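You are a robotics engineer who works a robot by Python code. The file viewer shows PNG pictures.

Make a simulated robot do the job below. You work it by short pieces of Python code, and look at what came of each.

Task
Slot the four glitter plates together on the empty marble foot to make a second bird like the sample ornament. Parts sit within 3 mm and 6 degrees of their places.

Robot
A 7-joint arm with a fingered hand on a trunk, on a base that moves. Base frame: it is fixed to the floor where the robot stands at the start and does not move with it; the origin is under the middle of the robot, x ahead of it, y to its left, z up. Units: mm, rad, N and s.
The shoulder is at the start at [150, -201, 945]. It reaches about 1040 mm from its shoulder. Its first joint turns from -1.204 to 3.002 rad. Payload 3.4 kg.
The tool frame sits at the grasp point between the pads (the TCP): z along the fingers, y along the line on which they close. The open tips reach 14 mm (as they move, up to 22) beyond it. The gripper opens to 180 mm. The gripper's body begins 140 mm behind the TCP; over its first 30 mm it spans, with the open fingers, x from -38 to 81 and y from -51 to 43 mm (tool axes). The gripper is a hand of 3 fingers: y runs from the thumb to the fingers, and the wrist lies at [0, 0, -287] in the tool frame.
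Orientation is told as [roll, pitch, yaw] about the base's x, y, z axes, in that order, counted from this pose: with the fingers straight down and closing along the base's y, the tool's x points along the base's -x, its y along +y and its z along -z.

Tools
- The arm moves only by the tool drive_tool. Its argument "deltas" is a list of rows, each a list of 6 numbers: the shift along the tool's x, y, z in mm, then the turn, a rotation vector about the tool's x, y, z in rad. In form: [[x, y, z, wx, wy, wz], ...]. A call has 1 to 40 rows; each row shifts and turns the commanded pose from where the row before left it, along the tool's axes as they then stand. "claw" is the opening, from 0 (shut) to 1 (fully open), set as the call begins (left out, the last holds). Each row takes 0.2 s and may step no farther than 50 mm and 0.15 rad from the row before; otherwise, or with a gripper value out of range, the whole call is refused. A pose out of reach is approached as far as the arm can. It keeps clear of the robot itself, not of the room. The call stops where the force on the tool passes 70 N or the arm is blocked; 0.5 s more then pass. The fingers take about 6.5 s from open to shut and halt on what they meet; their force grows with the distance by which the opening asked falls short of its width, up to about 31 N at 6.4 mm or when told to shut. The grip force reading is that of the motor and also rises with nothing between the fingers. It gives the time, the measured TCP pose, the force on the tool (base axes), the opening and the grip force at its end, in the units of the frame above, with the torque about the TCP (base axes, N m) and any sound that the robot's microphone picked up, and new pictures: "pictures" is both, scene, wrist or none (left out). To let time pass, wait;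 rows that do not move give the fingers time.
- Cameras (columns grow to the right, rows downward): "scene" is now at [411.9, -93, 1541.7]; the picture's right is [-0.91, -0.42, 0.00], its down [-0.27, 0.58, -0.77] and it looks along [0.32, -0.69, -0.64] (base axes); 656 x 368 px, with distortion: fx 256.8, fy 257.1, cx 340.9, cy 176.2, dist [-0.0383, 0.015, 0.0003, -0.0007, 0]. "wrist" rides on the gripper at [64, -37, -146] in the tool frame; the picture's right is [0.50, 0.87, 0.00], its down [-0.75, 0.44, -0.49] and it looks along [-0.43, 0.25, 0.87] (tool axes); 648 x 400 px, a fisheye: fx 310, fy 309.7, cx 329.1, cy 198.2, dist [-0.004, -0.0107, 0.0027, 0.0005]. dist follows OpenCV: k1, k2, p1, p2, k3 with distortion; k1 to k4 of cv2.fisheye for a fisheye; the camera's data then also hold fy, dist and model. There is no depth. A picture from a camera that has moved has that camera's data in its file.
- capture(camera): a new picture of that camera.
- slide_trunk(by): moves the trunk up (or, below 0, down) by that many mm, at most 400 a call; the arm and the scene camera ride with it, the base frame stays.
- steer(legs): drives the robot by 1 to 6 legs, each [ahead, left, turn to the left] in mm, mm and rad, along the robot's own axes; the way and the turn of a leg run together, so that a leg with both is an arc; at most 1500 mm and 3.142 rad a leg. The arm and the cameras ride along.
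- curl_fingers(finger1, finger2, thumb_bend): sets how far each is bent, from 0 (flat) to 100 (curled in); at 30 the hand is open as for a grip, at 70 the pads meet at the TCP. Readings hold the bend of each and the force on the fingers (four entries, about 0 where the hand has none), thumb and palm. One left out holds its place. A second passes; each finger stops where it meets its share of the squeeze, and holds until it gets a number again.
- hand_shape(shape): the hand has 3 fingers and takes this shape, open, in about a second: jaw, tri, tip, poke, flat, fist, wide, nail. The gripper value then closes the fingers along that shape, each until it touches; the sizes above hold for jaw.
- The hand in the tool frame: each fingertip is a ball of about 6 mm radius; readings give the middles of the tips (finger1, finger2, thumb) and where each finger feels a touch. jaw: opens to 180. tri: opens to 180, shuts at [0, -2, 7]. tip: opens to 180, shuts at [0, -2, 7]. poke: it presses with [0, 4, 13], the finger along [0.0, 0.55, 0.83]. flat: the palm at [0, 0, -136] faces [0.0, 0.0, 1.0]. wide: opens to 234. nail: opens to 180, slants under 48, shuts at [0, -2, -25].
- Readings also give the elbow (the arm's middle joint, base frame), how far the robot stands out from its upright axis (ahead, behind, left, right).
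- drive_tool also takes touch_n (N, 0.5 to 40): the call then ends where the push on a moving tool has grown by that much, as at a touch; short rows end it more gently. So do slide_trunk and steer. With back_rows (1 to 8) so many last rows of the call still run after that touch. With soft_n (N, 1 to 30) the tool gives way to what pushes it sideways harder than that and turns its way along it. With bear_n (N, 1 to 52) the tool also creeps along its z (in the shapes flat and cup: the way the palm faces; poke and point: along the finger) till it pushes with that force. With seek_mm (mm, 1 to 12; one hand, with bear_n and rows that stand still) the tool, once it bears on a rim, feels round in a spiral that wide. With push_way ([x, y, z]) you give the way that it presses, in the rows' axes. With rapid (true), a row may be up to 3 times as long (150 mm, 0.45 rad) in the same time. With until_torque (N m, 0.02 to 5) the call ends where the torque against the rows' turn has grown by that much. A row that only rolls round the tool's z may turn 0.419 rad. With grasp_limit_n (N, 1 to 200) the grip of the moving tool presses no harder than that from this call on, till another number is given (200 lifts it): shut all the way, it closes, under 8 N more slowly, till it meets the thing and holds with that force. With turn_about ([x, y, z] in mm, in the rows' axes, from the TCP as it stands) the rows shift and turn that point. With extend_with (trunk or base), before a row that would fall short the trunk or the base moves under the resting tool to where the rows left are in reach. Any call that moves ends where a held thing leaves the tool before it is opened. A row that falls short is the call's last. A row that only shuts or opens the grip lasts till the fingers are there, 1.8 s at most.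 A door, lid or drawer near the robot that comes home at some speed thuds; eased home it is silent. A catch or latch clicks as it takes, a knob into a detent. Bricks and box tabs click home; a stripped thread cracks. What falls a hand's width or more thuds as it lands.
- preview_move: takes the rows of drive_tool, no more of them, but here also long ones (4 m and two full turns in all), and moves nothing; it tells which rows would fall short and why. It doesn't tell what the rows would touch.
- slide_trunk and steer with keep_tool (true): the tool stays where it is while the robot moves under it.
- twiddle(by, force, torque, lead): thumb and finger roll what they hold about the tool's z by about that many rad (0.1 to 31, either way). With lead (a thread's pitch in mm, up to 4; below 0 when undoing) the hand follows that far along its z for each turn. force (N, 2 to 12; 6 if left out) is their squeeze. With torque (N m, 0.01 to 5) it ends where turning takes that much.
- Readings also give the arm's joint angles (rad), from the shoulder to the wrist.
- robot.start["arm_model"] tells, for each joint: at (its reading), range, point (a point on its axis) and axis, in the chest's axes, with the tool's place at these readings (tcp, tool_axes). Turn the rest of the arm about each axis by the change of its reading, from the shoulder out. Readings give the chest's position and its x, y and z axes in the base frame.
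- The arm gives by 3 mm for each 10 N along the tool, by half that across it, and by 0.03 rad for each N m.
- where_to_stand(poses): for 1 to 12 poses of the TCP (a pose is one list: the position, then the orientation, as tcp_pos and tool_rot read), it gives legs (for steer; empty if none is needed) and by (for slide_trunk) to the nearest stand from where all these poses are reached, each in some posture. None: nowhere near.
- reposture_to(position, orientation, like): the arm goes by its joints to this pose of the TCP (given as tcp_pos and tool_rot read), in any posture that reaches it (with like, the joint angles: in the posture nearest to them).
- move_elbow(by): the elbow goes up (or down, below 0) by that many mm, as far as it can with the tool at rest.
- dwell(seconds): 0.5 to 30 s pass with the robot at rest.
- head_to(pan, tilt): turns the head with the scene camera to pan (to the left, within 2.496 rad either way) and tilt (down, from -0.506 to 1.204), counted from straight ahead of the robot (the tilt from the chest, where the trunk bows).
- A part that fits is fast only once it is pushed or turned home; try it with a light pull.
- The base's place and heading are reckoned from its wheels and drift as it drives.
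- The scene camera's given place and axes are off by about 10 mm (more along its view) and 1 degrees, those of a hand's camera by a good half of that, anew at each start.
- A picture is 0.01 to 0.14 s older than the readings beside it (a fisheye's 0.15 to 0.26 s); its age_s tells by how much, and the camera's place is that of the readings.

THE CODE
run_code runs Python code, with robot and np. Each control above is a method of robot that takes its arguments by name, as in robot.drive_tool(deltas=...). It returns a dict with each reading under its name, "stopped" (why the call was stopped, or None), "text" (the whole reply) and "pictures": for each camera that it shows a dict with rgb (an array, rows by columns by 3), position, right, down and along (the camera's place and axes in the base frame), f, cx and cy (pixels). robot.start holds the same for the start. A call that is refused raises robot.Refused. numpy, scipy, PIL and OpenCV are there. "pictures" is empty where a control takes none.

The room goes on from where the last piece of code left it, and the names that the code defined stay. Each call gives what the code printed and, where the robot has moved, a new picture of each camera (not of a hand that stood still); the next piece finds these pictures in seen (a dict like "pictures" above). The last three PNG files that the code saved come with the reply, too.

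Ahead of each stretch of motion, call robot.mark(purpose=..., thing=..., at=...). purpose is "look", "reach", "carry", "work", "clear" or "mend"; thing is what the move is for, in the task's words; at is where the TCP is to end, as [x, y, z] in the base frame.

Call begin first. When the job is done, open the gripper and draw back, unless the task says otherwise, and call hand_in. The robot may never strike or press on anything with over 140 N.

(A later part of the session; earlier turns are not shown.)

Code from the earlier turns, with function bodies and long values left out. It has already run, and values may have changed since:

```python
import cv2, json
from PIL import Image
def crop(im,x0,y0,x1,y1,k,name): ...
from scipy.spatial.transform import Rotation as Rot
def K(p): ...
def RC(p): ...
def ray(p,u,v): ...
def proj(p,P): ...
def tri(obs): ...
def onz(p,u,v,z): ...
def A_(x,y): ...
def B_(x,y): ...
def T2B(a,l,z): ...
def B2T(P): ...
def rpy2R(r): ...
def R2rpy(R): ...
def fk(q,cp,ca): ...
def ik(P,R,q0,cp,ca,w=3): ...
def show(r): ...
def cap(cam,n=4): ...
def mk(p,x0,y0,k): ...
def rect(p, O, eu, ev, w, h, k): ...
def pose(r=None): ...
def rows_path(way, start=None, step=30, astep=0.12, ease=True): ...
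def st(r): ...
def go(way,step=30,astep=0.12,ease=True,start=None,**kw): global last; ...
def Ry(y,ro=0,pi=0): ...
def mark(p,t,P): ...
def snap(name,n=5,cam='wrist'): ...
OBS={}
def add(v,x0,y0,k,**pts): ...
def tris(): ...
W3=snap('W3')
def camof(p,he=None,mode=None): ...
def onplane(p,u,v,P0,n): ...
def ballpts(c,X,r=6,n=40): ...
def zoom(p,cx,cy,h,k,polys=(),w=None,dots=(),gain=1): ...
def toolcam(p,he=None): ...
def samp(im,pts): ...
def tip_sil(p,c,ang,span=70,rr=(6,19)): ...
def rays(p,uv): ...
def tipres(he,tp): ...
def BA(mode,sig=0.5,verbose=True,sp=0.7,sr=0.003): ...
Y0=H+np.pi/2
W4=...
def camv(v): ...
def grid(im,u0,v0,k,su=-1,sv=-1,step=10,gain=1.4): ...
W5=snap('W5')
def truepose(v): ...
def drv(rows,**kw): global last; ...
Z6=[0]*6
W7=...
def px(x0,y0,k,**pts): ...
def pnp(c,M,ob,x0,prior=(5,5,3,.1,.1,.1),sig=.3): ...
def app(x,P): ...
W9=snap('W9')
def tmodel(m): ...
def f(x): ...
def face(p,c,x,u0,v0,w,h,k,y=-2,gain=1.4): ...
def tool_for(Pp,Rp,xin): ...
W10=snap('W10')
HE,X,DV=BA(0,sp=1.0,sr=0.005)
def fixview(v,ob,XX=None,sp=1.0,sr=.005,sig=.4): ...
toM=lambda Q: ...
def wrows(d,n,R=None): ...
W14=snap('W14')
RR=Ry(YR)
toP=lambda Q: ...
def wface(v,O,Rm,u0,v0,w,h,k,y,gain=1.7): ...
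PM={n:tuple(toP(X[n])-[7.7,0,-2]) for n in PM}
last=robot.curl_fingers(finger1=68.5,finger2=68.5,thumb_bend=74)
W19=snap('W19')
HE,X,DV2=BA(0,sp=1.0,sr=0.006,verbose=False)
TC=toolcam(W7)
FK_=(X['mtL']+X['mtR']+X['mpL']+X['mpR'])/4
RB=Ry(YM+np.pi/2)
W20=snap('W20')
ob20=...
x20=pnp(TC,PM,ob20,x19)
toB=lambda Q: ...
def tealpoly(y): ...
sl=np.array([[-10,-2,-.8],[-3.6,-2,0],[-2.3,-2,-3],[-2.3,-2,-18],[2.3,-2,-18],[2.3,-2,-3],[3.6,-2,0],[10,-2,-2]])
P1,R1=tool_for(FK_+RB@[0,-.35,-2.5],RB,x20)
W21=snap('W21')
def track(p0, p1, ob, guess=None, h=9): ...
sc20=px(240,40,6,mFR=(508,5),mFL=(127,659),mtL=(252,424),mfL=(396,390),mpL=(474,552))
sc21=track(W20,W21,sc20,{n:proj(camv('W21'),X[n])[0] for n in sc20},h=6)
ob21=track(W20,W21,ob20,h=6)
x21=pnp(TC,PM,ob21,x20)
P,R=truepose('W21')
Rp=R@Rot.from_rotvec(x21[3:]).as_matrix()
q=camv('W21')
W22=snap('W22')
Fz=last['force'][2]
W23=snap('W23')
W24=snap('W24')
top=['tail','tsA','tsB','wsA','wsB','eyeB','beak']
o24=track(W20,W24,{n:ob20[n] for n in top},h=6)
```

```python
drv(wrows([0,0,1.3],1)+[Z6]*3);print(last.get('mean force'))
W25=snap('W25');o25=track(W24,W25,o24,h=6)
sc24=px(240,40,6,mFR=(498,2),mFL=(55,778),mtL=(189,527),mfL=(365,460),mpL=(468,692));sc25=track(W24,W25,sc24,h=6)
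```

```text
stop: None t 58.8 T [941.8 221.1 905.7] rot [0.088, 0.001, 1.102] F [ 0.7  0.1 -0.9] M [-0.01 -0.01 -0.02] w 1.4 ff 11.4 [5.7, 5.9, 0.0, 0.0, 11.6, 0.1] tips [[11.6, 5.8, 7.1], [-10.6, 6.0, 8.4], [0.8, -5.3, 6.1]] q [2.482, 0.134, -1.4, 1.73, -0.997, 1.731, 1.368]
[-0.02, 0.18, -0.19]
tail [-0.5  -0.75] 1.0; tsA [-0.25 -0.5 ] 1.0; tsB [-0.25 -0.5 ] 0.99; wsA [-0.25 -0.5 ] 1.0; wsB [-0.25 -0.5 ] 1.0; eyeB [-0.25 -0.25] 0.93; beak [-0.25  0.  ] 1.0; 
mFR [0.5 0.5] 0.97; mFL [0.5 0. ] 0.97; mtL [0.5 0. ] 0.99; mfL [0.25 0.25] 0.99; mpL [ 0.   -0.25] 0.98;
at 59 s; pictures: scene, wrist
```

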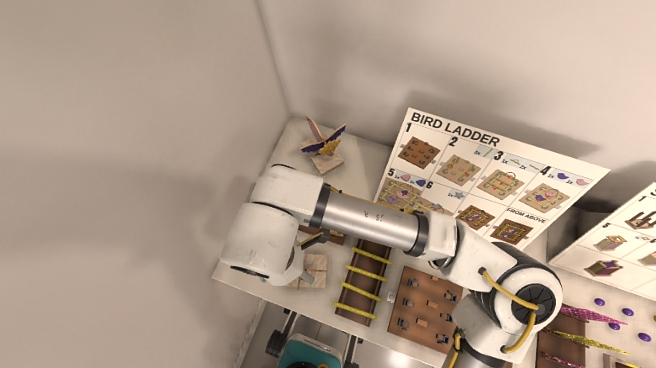

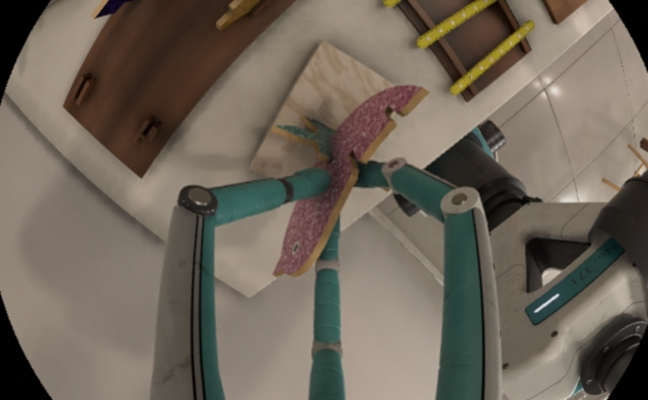

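```python
fixview('W24',sc24)
ob24=px(240,40,6,tail=(1121,304),tsA=(981,448),tsB=(925,504),wsA=(742,737),wsB=(687,817),eyeB=(337,1247),beak=(208,1412))
x24=pnp(TC,PM,ob24,x20,prior=(3,3,3,.006,.05,.05))
P,R=truepose('W24');Rp=R@Rot.from_rotvec(x24[3:]).as_matrix()
print('rot',Rot.from_matrix(RB.T@Rp).as_rotvec(),'mouth',toB(P+R@x24[:3]),{n:B2T(P+R@app(x24,PM[n])).round(1) for n in('eyeB','beak','tail')})
Image.fromarray(np.vstack([np.hstack([zoom(W4,108,55,25,8,gain=1.5),zoom(W5,65,50,25,8,gain=1.5),zoom(W9,120,30,25,8,gain=1.5)]),np.hstack([zoom(W3,92,238,25,8,gain=1.5),zoom(W10,65,335,25,8,gain=1.5),zoom(W19,55,30,25,8,gain=1.5)])])).save('a.png')
```

```text
W24 [ 0.383  1.359 -0.799] [-4.967 -0.213 -1.019] [ 0.  -0.3  0.5 -1.1 -0.2 -0.  -0.5  1.2  0.1  0.1]
pose [ 7.017 -2.758 59.772  0.082 -0.01   0.01 ] sd [0.442 0.431 0.443 0.006 0.005 0.002] res [-0.2 -0.2  0.4 -0.3 -0.1  0.4  0.   0.2 -0.1  0.  -0.1 -0.3  0.1  0.2]
rot [-0.007 -0.004  0.005] mouth [-0.774  0.549 36.836] {'eyeB': array([931.7, 260.2, 911.2]), 'beak': array([919.6, 292.9, 903.2]), 'tail': array([962.7, 153.2, 928.2])}
at 59 s; pictures: a.png
```

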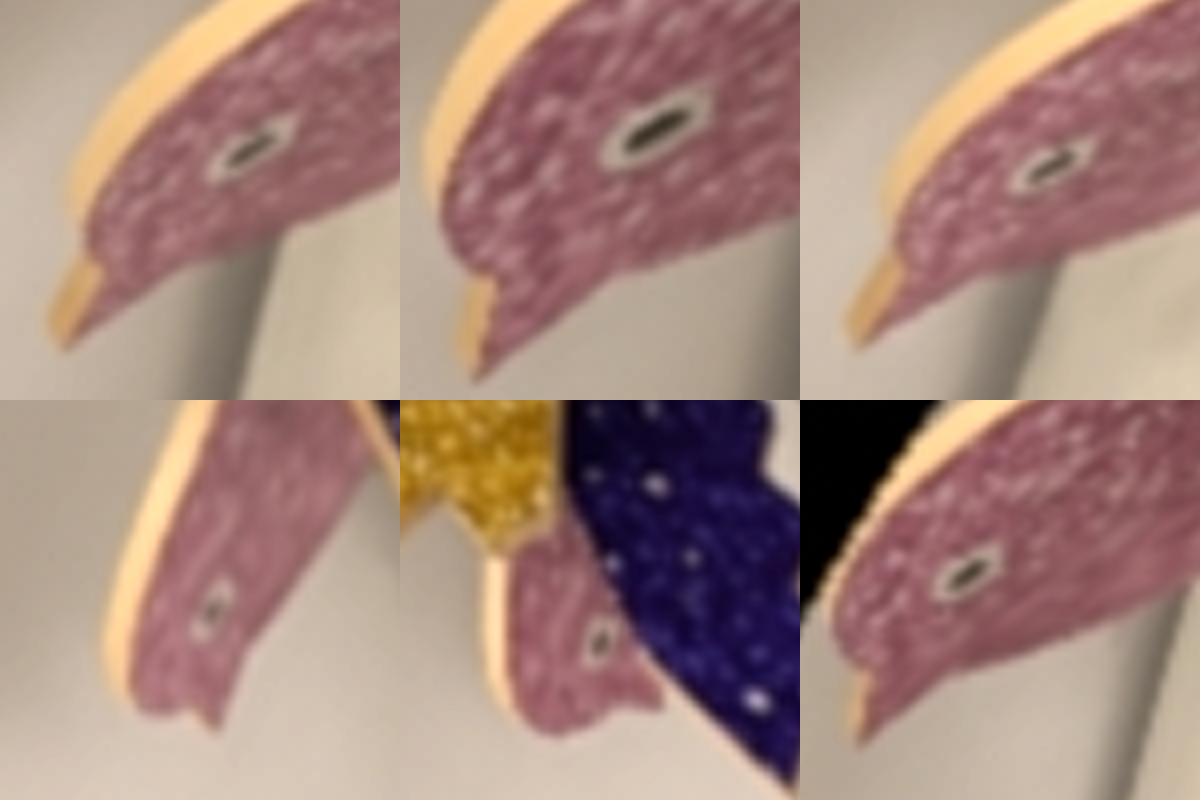

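```python
add('W4',83,30,8,seye=(251,151),sbeak=(64,355));add('W5',40-50,25,8,seye=(657,129),sbeak=(475,386));add('W9',95-100,5,8,seye=(1051,167),sbeak=(857,354))
add('W3',67,213-50,8,seye=(213,611),sbeak=(218,737));add('W10',40-50,310-50,8,seye=(601,642),sbeak=(665,709));add('W19',30-100,5-50,8,seye=(968,574),sbeak=(858,751))
HE,X,DV2=BA(0,sp=1.0,sr=0.006,verbose=False);DV.update(DV2);TC=toolcam(W7)
for n in('seye','sbeak','swL','sm2','sm1','mFR','mFL','mpL'):print(n,B2T(X[n]).round(1),tri([(camv(v),*uv) for v,uv in OBS[n].items()])[1])
```

```text
mode 0 cost 105.7 he [ 3.408 -3.594 -4.405] [ -0.691  11.998 -11.955] sd [0.74  0.605 1.478 2.931 2.471 1.33 ] tips [-0.173 -0.687  0.04   0.829 -0.095  0.362  0.419]
  W1 [-0.4  0.4  0. ] [-2.5  0.8  4.3] rms 0.5
  W2 [-0.5  0.3 -0.5] [-3.2 -0.3  2.2] rms 0.45
  W3 [ 0.1 -0.2 -1.7] [ 1.9  8.4 -4.6] rms 0.36
  W4 [-1.5 -1.5  0.2] [ -2.9   2.8 -17.1] rms 0.37
  W5 [-0.2 -0.6  1.8] [ 0.7  1.2 -0.2] rms 0.34
  W6 [0.5 1.2 0.7] [1.5 1.6 1.7] rms 0.31
  W7 [ 1.2  0.9 -1.8] [-1.7  0.6 -0.7] rms 0.14
  W9 [ 0.2  0.8 -0. ] [ 3.5 -1.6 -0.9] rms 0.27
  W10 [ 0.5 -0.6  0.6] [-2.4  1.5  2.4] rms 0.38
  W14 [ 0.3 -1.1 -1.4] [-4.2 -0.7  3.5] rms 0.19
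  W15 [-2.1 -0.9  0.2] [-1.4  4.2 -4.1] rms 0.32
  W16 [0.8 0.4 1.6] [4.7 1.5 1.7] rms 0.24
  W19 [ 0.3  0.3 -0.1] [ 0.8 -3.9 -0.2] rms 0.23
seye [1299.5  326.3  910.4] [0.1, 0.2, 0.1, 0.1, 0.3, 0.2]
sbeak [1321.  354.  903.] [0.2, 0.2, 0.1, 0.3, 0.2, 0.0]
swL [1209.8  318.5  935.9] [1.6, 0.7, 0.7, 0.6, 0.4]
sm2 [1203.7  265.7  816.9] [0.6, 0.4, 0.7, 0.6, 0.3, 0.6]
sm1 [1270.3  219.3  813. ] [0.1, 0.6, 0.2, 0.7]
mFR [998.8 169.7 818.1] [1.1, 0.9, 0.0, 0.6, 0.4, 0.3, 0.4, 0.8]
mFL [963.8 284.  817.1] [0.2, 0.9, 0.3, 0.4, 0.2, 0.4, 0.5, 0.3, 0.1]
mpL [955.2 218.6 882.1] [0.0, 0.0, 0.0]
at 59 s; pictures: none, as the robot has not moved
```

```python
drv(wrows([0,0,2.0],2)+[Z6]*3);print(last.get('mean force'))
W26=snap('W26');o26=track(W25,W26,o25,h=6);sc26=track(W25,W26,sc25,h=6)
```

```text
stop: None t 59.9 T [941.6 222.5 907.9] rot [0.088, 0.003, 1.102] F [ 0.4 -0.2 -0.5] M [ 0.04 -0.   -0.01] w 1.4 ff 11.8 [5.6, 6.0, 0.0, 0.0, 11.6, 0.1] tips [[11.6, 5.8, 7.1], [-10.6, 6.0, 8.4], [0.8, -5.3, 6.1]] q [2.485, 0.133, -1.398, 1.723, -0.995, 1.735, 1.367]
[0.61, 0.06, -0.12]
tail [0.   0.75] 1.0; tsA [0.  0.5] 1.0; tsB [0.  0.5] 0.99; wsA [0.   0.25] 1.0; wsB [0.  0.5] 1.0; eyeB [0. 0.] 0.96; beak [ 0.  -0.5] 0.99; 
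mFR [ 0.   -0.25] 0.98; mFL [ 0.5  -1.25] 0.96; mtL [ 0.25 -1.5 ] 0.97; mfL [ 0.25 -1.25] 0.99; mpL [ 0.25 -1.75] 0.95;
at 60 s; pictures: scene, wrist
```

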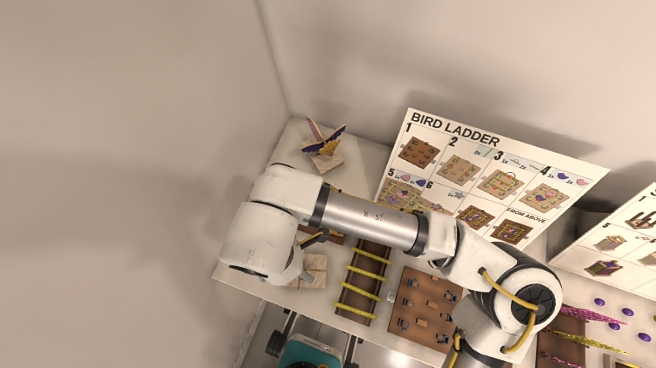

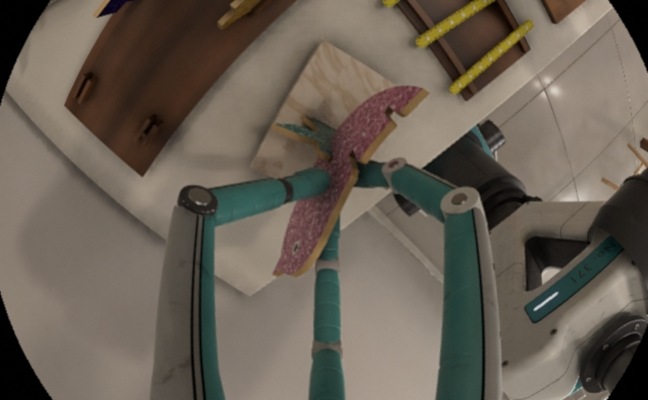

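```python
drv(wrows([0,0,-3],2)+wrows([0,0,-11],9),touch_n=14);print(last['text'])
W27=snap('W27');o27=track(W24,W27,ob24,h=6);sc27=track(W24,W27,sc24,h=6)
fixview('W24',sc24);fixview('W27',sc27)
for v,o_ in(('W24',ob24),('W27',o27)):
    x=pnp(TC,PM,o_,x20,prior=(3,3,3,.006,.05,.05))
    P,R=truepose(v);Rp=R@Rot.from_rotvec(x[3:]).as_matrix()
    print('rot',Rot.from_matrix(RB.T@Rp).as_rotvec(),'mouth',toB(P+R@x[:3]))
```

```text
stop: stopped in row 11: the force on the tool changed by as much as was asked; the commanded pose now lies on the row's line, as far along as the tool got t 63.1 T [941.8 223.5 900.8] rot [0.088, 0.001, 1.102] F [1.2 0.8 2.7] M [-0.03  0.03  0.06] w 0.9 ff 10.4 [3.9, 6.4, 0.1, 0.0, 10.3, 0.1] tips [[9.9, 7.7, 7.1], [-10.8, 6.5, 6.7], [0.8, -5.3, 6.1]] q [2.475, 0.133, -1.405, 1.733, -1.005, 1.724, 1.37]
t: 63.1
tcp_pos: [828.2, -501.0, 900.8]
tool_rot: [0.088, 0.001, 1.102]
force: [1.4, -0.3, 2.7]
torque: [0.0, 0.04, 0.06]
grip_width: 0.9
finger_force: 10.4
shape: fingers
bend: [67.0, 68.0, 72.0]
finger forces: [3.9, 6.4, 0.1, 0.0, 10.3, 0.1]
fingertips: [[9.9, 7.7, 7.1], [-10.8, 6.5, 6.7], [0.8, -5.3, 6.1]]
touch: [[9.6, 2.6, 6.8], [-9.3, 1.8, 7.6], [-0.4, -1.4, 6.2]]
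joint angles: [2.475, 0.133, -1.405, 1.733, -1.005, 1.724, 1.37]
elbow: [656.5, -803.8, 1122.1]
joints allow a turn about the tool's z of: [1.92, -4.363]
trunk travel left (down, up): [-63.0, 479.0]
robot x, y, heading: [465.1, -297.6, -0.78]
stands out: [580.0, 281.0, 267.0, 282.0]
chest position: [557.0, -395.1, 955.8]
chest axes: [[0.6376, -0.6321, -0.4403], [0.7046, 0.7096, 0.0017], [0.3113, -0.3114, 0.8978]]
head pan, tilt: [0.353, 1.199]
stopped in row 11: the force on the tool changed by as much as was asked; the commanded pose now lies on the row's line, as far along as the tool got
tail [4.75 7.  ] 0.93; tsA [4. 7.] 0.97; tsB [3.25 7.  ] 0.98; wsA [1.5 7. ] 0.99; wsB [1.   6.75] 0.95; eyeB [-2.5  4.5] 0.9; beak [-3.25  3.25] 0.95; 
mFR [2.25 0.  ] 0.97; mFL [1.25 1.5 ] 0.96; mtL [0. 3.] 0.98; mfL [1.25 1.25] 0.99; mpL [0.75 3.5 ] 0.92; 
W24 [ 0.414  1.367 -0.742] [-5.18  -0.589 -0.815] [ 0.  -0.3  0.5 -1.1 -0.2 -0.  -0.5  1.2  0.1  0.1]
W27 [ 1.741 -0.042 -0.947] [ 6.298 -3.308 -1.608] [-0.3 -0.2 -0.  -0.8 -0.  -0.4 -0.4  1.4  0.5 -0. ]
pose [ 6.971 -2.729 59.887  0.082 -0.01   0.01 ] sd [0.442 0.431 0.443 0.006 0.005 0.002] res [-0.2 -0.2  0.4 -0.3 -0.1  0.4  0.   0.2 -0.1  0.  -0.1 -0.3  0.1  0.2]
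rot [-0.007 -0.003  0.005] mouth [-0.798  0.536 36.891]
pose [ 6.588 -1.89  55.844  0.078  0.002  0.034] sd [0.431 0.43  0.429 0.006 0.005 0.003] res [ 0.3  0.3  0.2 -0.2 -0.2  0.3 -0.3 -0.4 -0.4 -0.3  0.1 -0.2  0.2  0.4]
rot [-0.005 -0.001  0.028] mouth [-1.592  0.302 37.282]
at 63 s; pictures: scene, wrist
```

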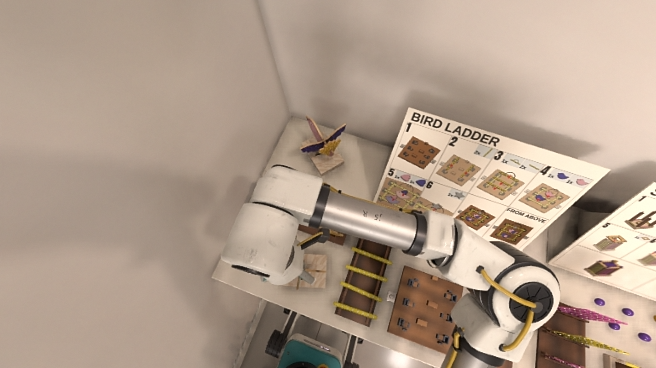

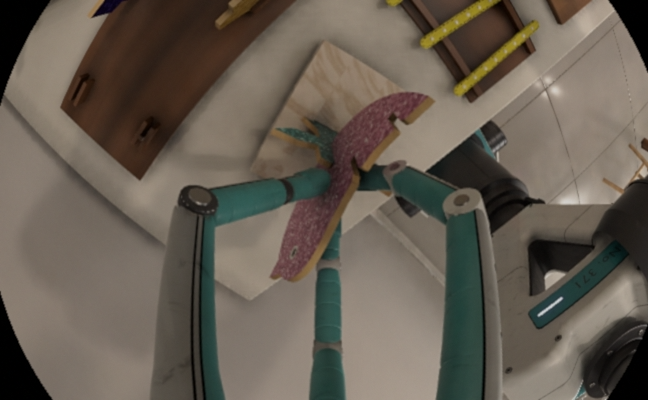

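```python
mark('clear','pink glitter plate (body)',T2B(942,223,962))
last=robot.curl_fingers(finger1=60,finger2=60,thumb_bend=60);st(last)
W28=snap('W28')
Image.fromarray(np.hstack([zoom(W10,130,188,85,6,gain=1.7,w=70),zoom(W14,115,165,85,6,gain=1.7,w=70)])).save('a.png')
Image.fromarray(np.hstack([zoom(W7,558,48,45,9,gain=1.7),zoom(W5,535,40,45,9,gain=1.7)])).save('b.png')
Image.fromarray(zoom(W28,340,165,125,6,gain=1.4,w=100)).save('c.png')
```

```text
stop: None t 64.5 T [941.3 222.7 899.1] rot [0.088, 0.003, 1.102] F [-0.4  0.6 -0.4] M [ 0.03 -0.01  0.  ] w 34.9 ff 0.1 [0.1, 0.1, 0.1, 0.0, 0.0, 0.0] tips [[24.7, 14.1, 7.0], [-23.8, 13.4, 8.3], [0.4, -28.7, 6.8]] q [2.473, 0.133, -1.405, 1.738, -1.007, 1.723, 1.374]
at 65 s; pictures: scene, wrist, a.png, b.png, c.png
```

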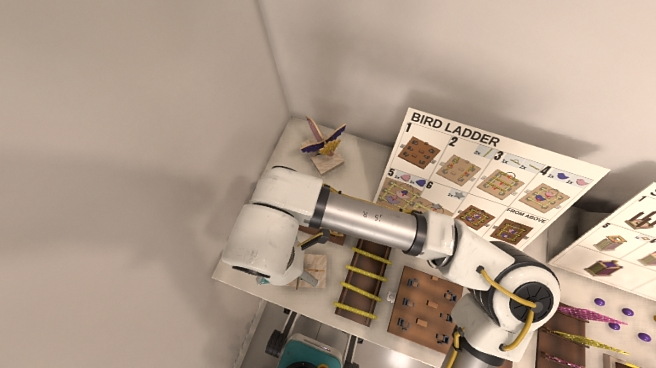

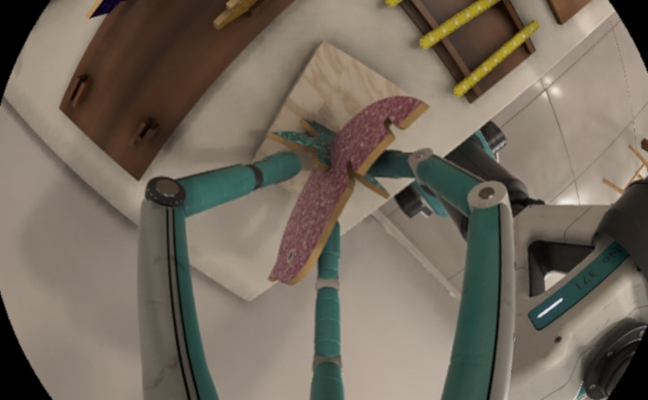

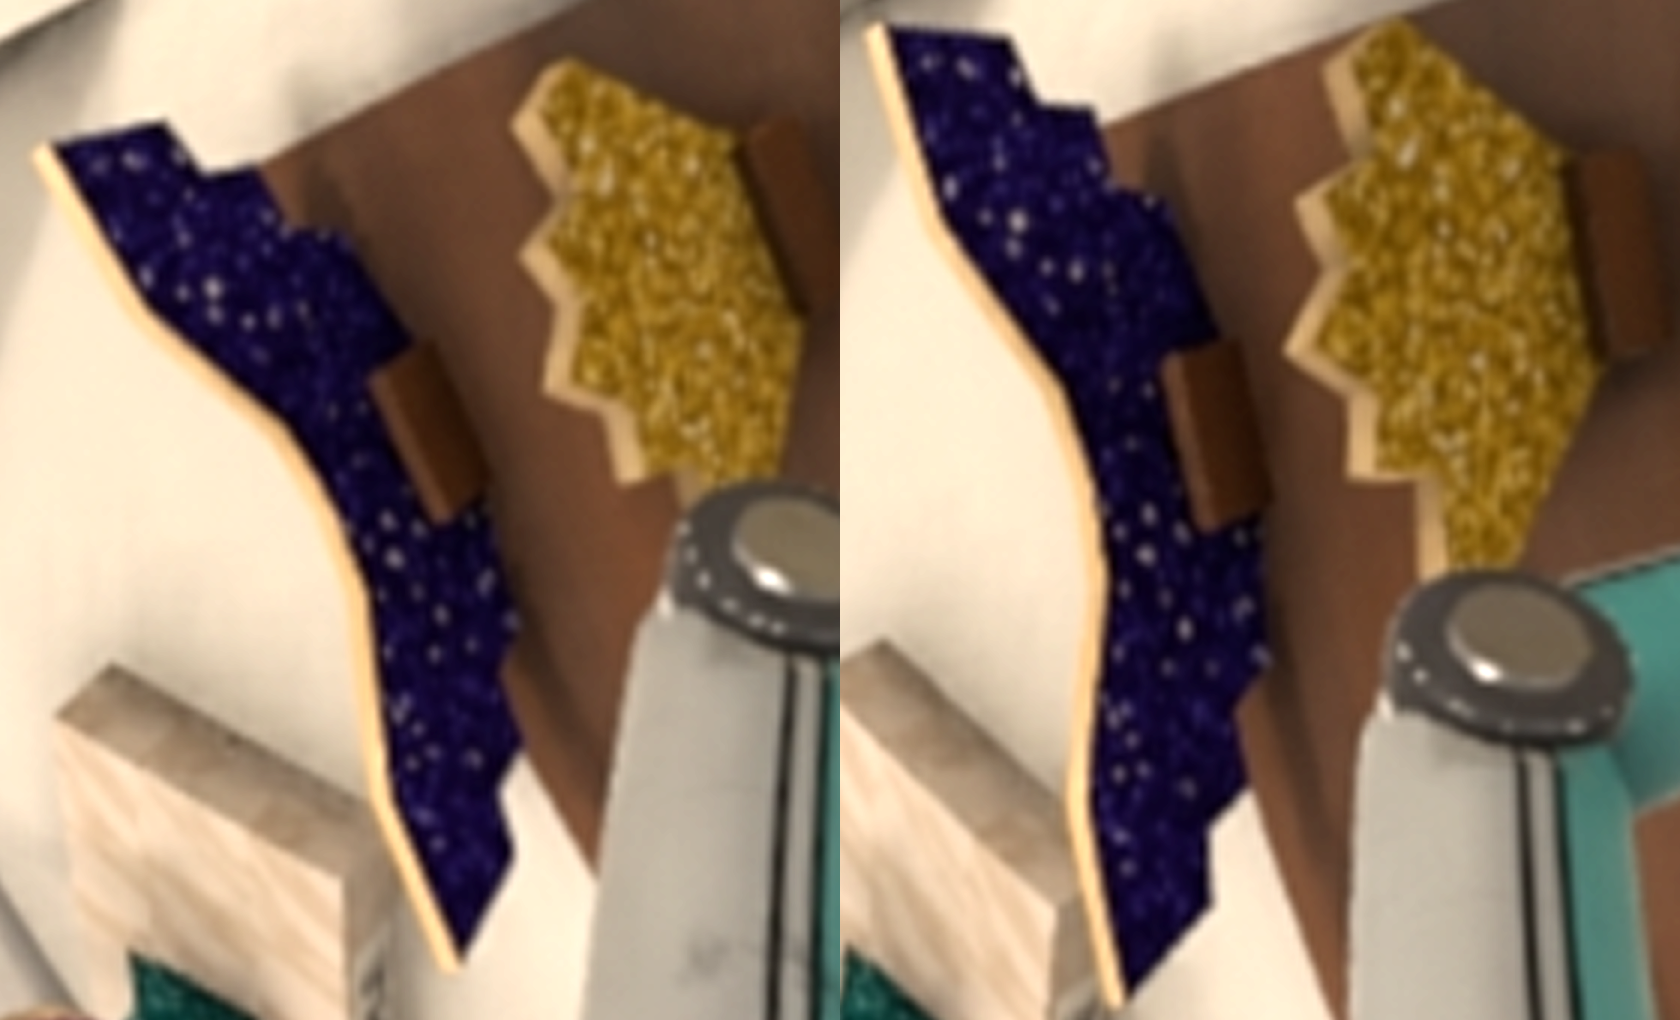

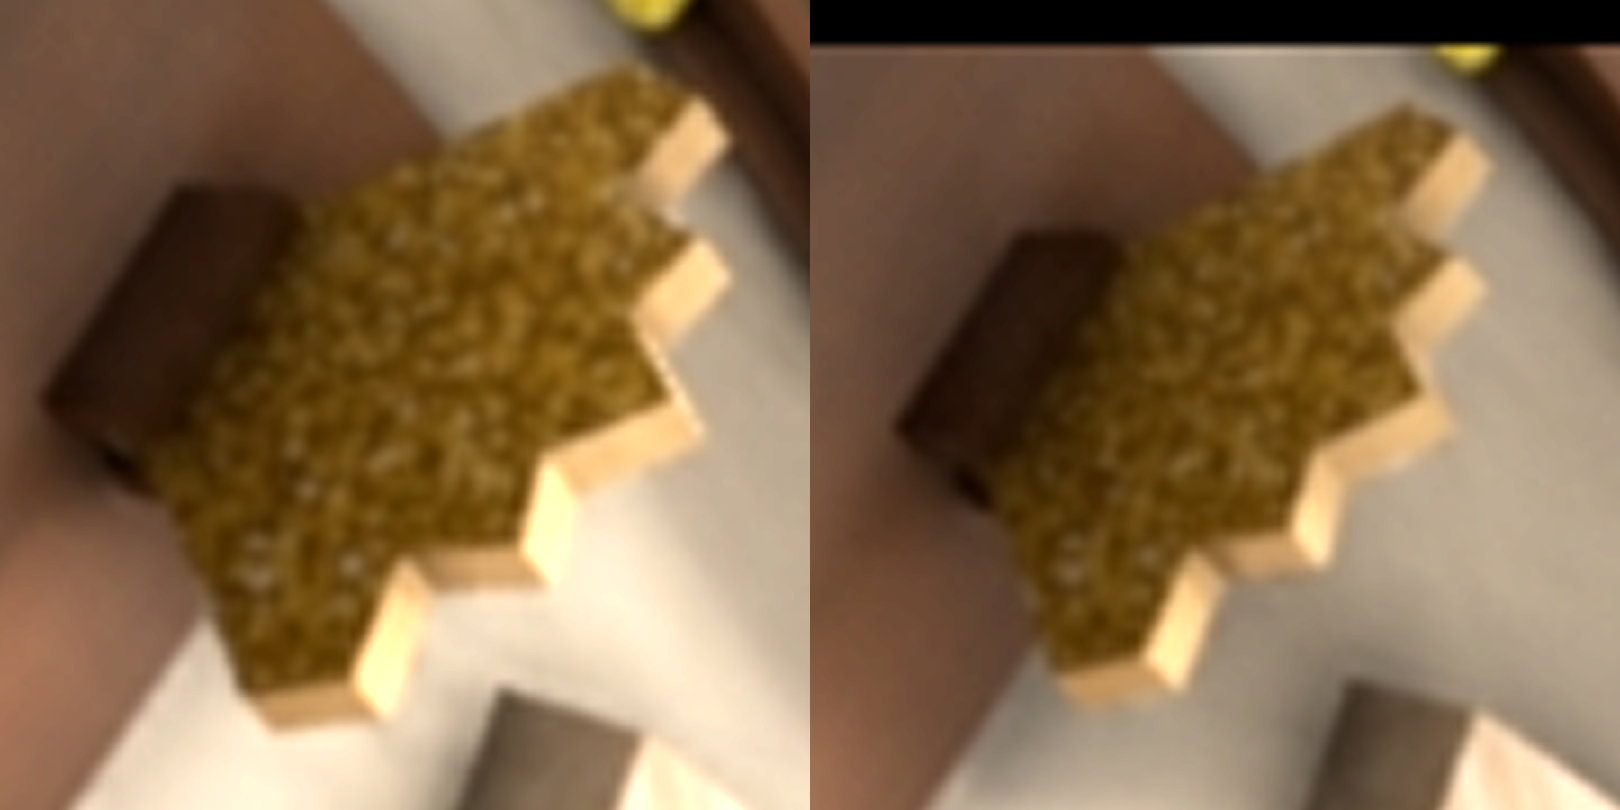

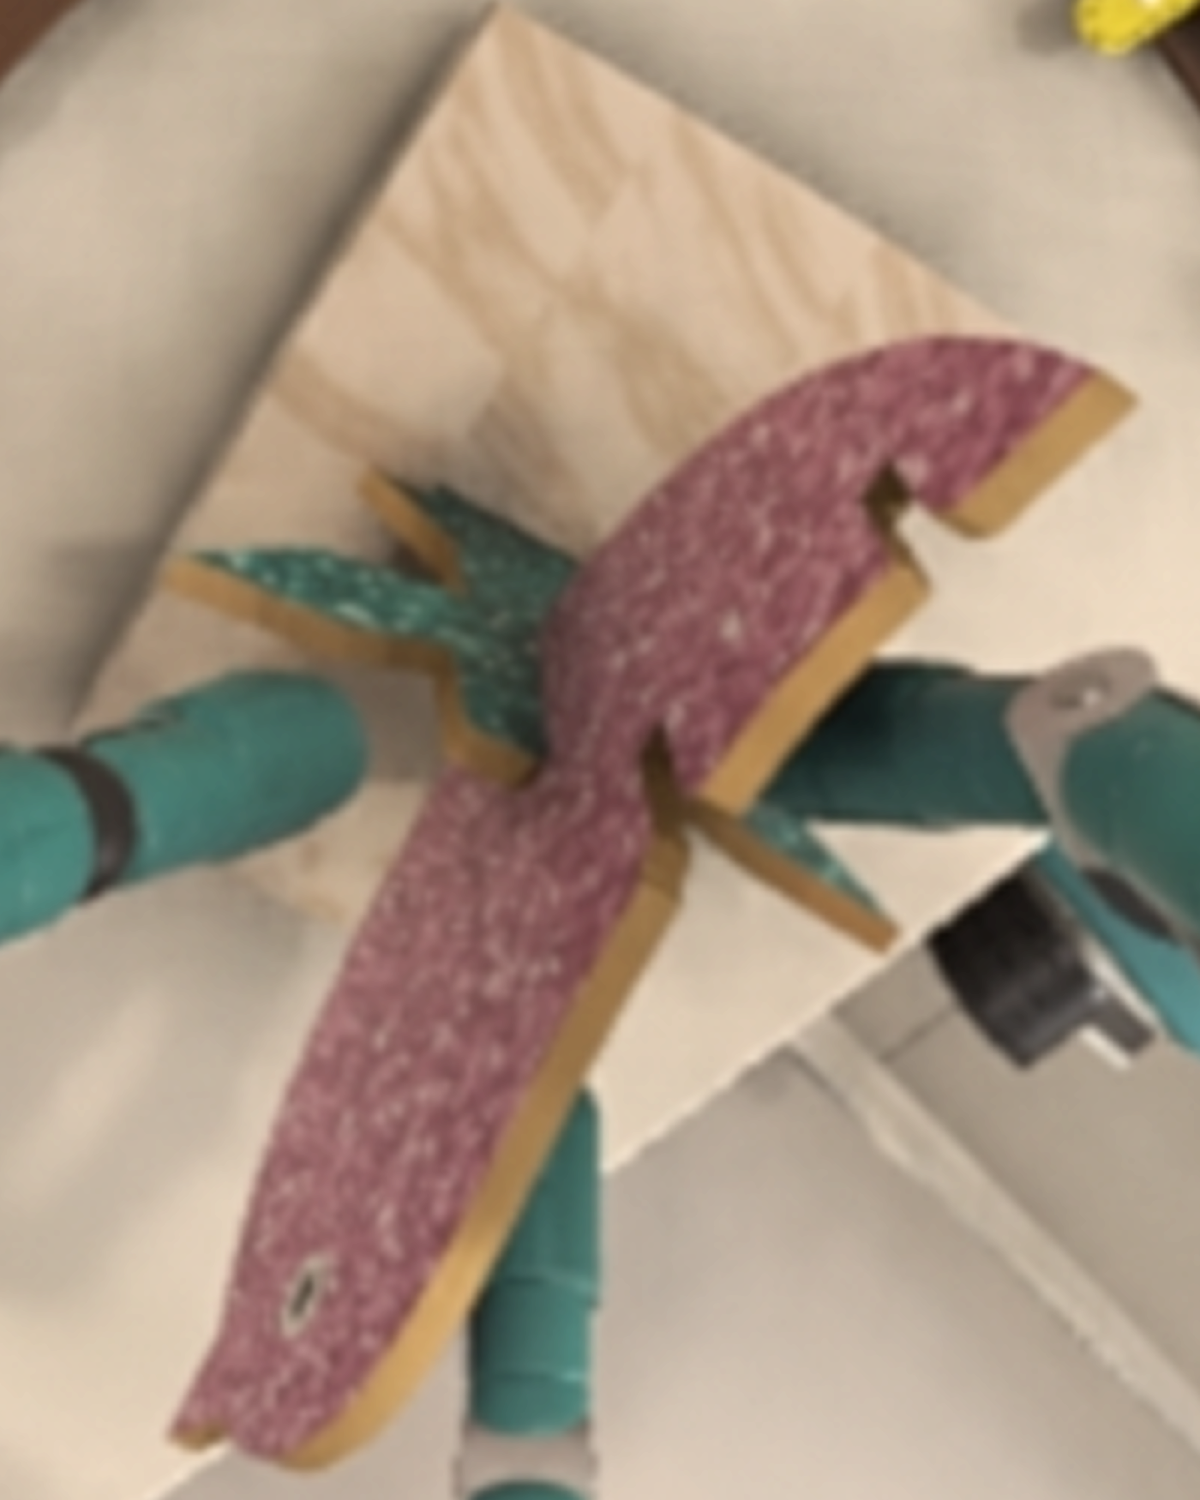

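```python
add('W10',60,103,6,navyR=(40,146),navyL=(452,972),y1=(522,116),y2=(531,254),y3=(556,383),y4=(632,481))
add('W14',45-140,80,6,navyR=(876,23),navyL=(1114,1008),y1=(1335,62),y2=(1307,202),y3=(1299,346),y4=(1362,480))
add('W7',513,3,9,y1=(714,118),y2=(717,257),y3=(688,414),y4=(536,567),y5=(368,701),mFR=(645,735))
add('W5',400,-5,9,y1=(1476,147),y2=(1474,271),y3=(1438,409),y4=(1307,550),y5=(1162,671))
add('W1',310,90,4,navyR=(70,569))
HE,X,DV2=BA(0,sp=1.0,sr=0.006,verbose=False);DV.update(DV2);TC=toolcam(W7)
for n in('navyR','navyL','y1','y2','y3','y4','y5','mFR','mpL','mtL','mtR'):print(n,B2T(X[n]).round(1),tri([(camv(v),*uv) for v,uv in OBS[n].items()])[1])
ON=(X['navyR']+X['navyL'])/2;OY=X['y3'].copy()
ims=[wface(v,ON,RR,-80,-10,160,80,6,y,gain=2.2) for v,y in(('W10',2),('W14',2))]
im2=[wface(v,OY,RR,-40,-10,80,80,6,y) for v,y in(('W14',2),('W7',-2))]
Image.fromarray(np.vstack(ims+[np.hstack(im2)])).save('a.png')
```

```text
mode 0 cost 109.0 he [ 3.51  -3.447 -4.486] [  0.227  11.638 -11.74 ] sd [0.724 0.591 1.467 2.836 2.39  1.312] tips [-0.172 -0.643  0.054  0.844 -0.086  0.372  0.426]
  W1 [-0.5  0.2 -0.1] [-1.3  0.6  4.1] rms 0.5
  W2 [-0.5  0.3 -0.4] [-3.  -0.5  2.2] rms 0.45
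  W3 [ 0.2 -0.2 -1.7] [ 2.   8.4 -4.5] rms 0.36
  W4 [-1.6 -1.5  0.1] [ -2.9   2.  -17.5] rms 0.36
  W5 [-0.3 -0.6  1.7] [ 0.4 -0.  -1. ] rms 0.33
  W6 [0.5 1.2 0.7] [1.7 1.  1.2] rms 0.32
  W7 [ 1.2  1.  -1.9] [-1.   0.8 -0.6] rms 0.14
  W9 [ 0.2  0.8 -0.1] [ 3.5 -1.5 -1.2] rms 0.28
  W10 [ 0.6 -0.5  0.8] [-3.1  1.8  2.2] rms 0.33
  W14 [ 0.3 -1.4 -0.9] [-5.4 -0.3  6. ] rms 0.22
  W15 [-2.1 -0.8  0.1] [-1.2  4.2 -4.1] rms 0.32
  W16 [0.9 0.5 1.5] [4.6 1.4 1.7] rms 0.24
  W19 [ 0.5  0.3 -0.1] [ 1.1 -3.6 -0.3] rms 0.22
navyR [1135.3  124.   862.2] [0.2, 0.2, 0.4]
navyL [1134.8  260.1  861.1] [1.5, 1.0, 0.8, 0.4, 0.8, 0.7, 0.6]
y1 [1056.8  149.6  855.7] [0.1, 0.1, 0.2, 0.2]
y2 [1056.7  164.1  863.9] [0.3, 0.2, 0.1, 0.2]
y3 [1056.4  178.5  869.2] [0.0, 0.0, 0.1, 0.1]
y4 [1056.2  194.   863.6] [0.1, 0.2, 0.0, 0.1]
y5 [1056.4  208.1  856.2] [0.2, 0.2]
mFR [999.  169.7 818.1] [1.1, 0.9, 0.1, 0.4, 0.2, 0.2, 0.6, 0.7, 0.3]
mpL [955.3 218.7 882. ] [0.0, 0.0, 0.0]
mtL [985.6 228.1 875.4] [0.2, 0.1, 0.3]
mtR [901.4 201.9 875.7] [0.2, 0.1, 0.1]
at 65 s; pictures: a.png
```

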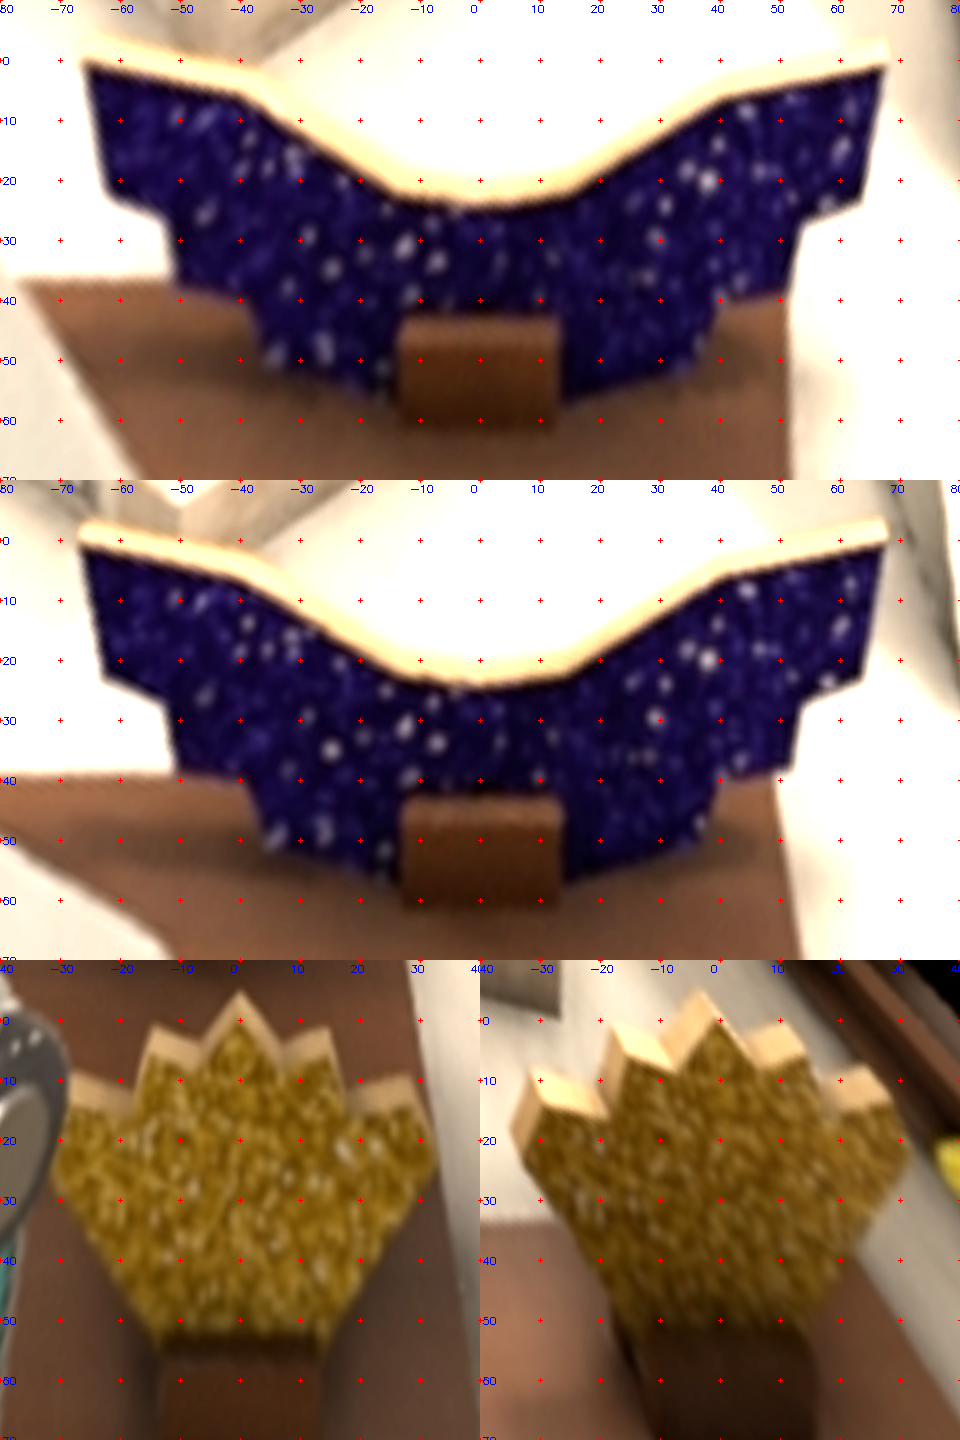

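```python
RN=Ry(Y0+0.012)
Pg=ON+RN@[-42,0.3,13]
P,R=pose()
mark('reach','navy glitter plate (wings)',Pg)
go([(P+[0,0,56],R),(T2B(975,225,968),Ry(1.05,.07)),(T2B(1100,233,940),RN),(Pg+[0,0,50],RN)],step=22,astep=.1)
W29=snap('W29')
Image.fromarray(zoom(W29,350,125,115,6,gain=1.6,w=120)).save('a.png')
crop(W29['rgb'],440,80,648,320,5,'b.png')
```

```text
stop: None t 68.1 T [1135.6  233.5  899.2] rot [-0.002, 0.001, 0.811] F [ 0.3 -0.1  0.2] M [ 0.01  0.01 -0.01] w 34.8 ff 0.0 [0.0, 0.1, 0.0, 0.1, 0.1, 0.1] tips [[24.7, 14.1, 7.0], [-23.8, 13.4, 8.3], [0.4, -28.7, 6.8]] q [2.445, 0.103, -1.527, 1.265, -1.197, 1.773, 1.189]
at 68 s; pictures: scene, wrist, a.png, b.png
```

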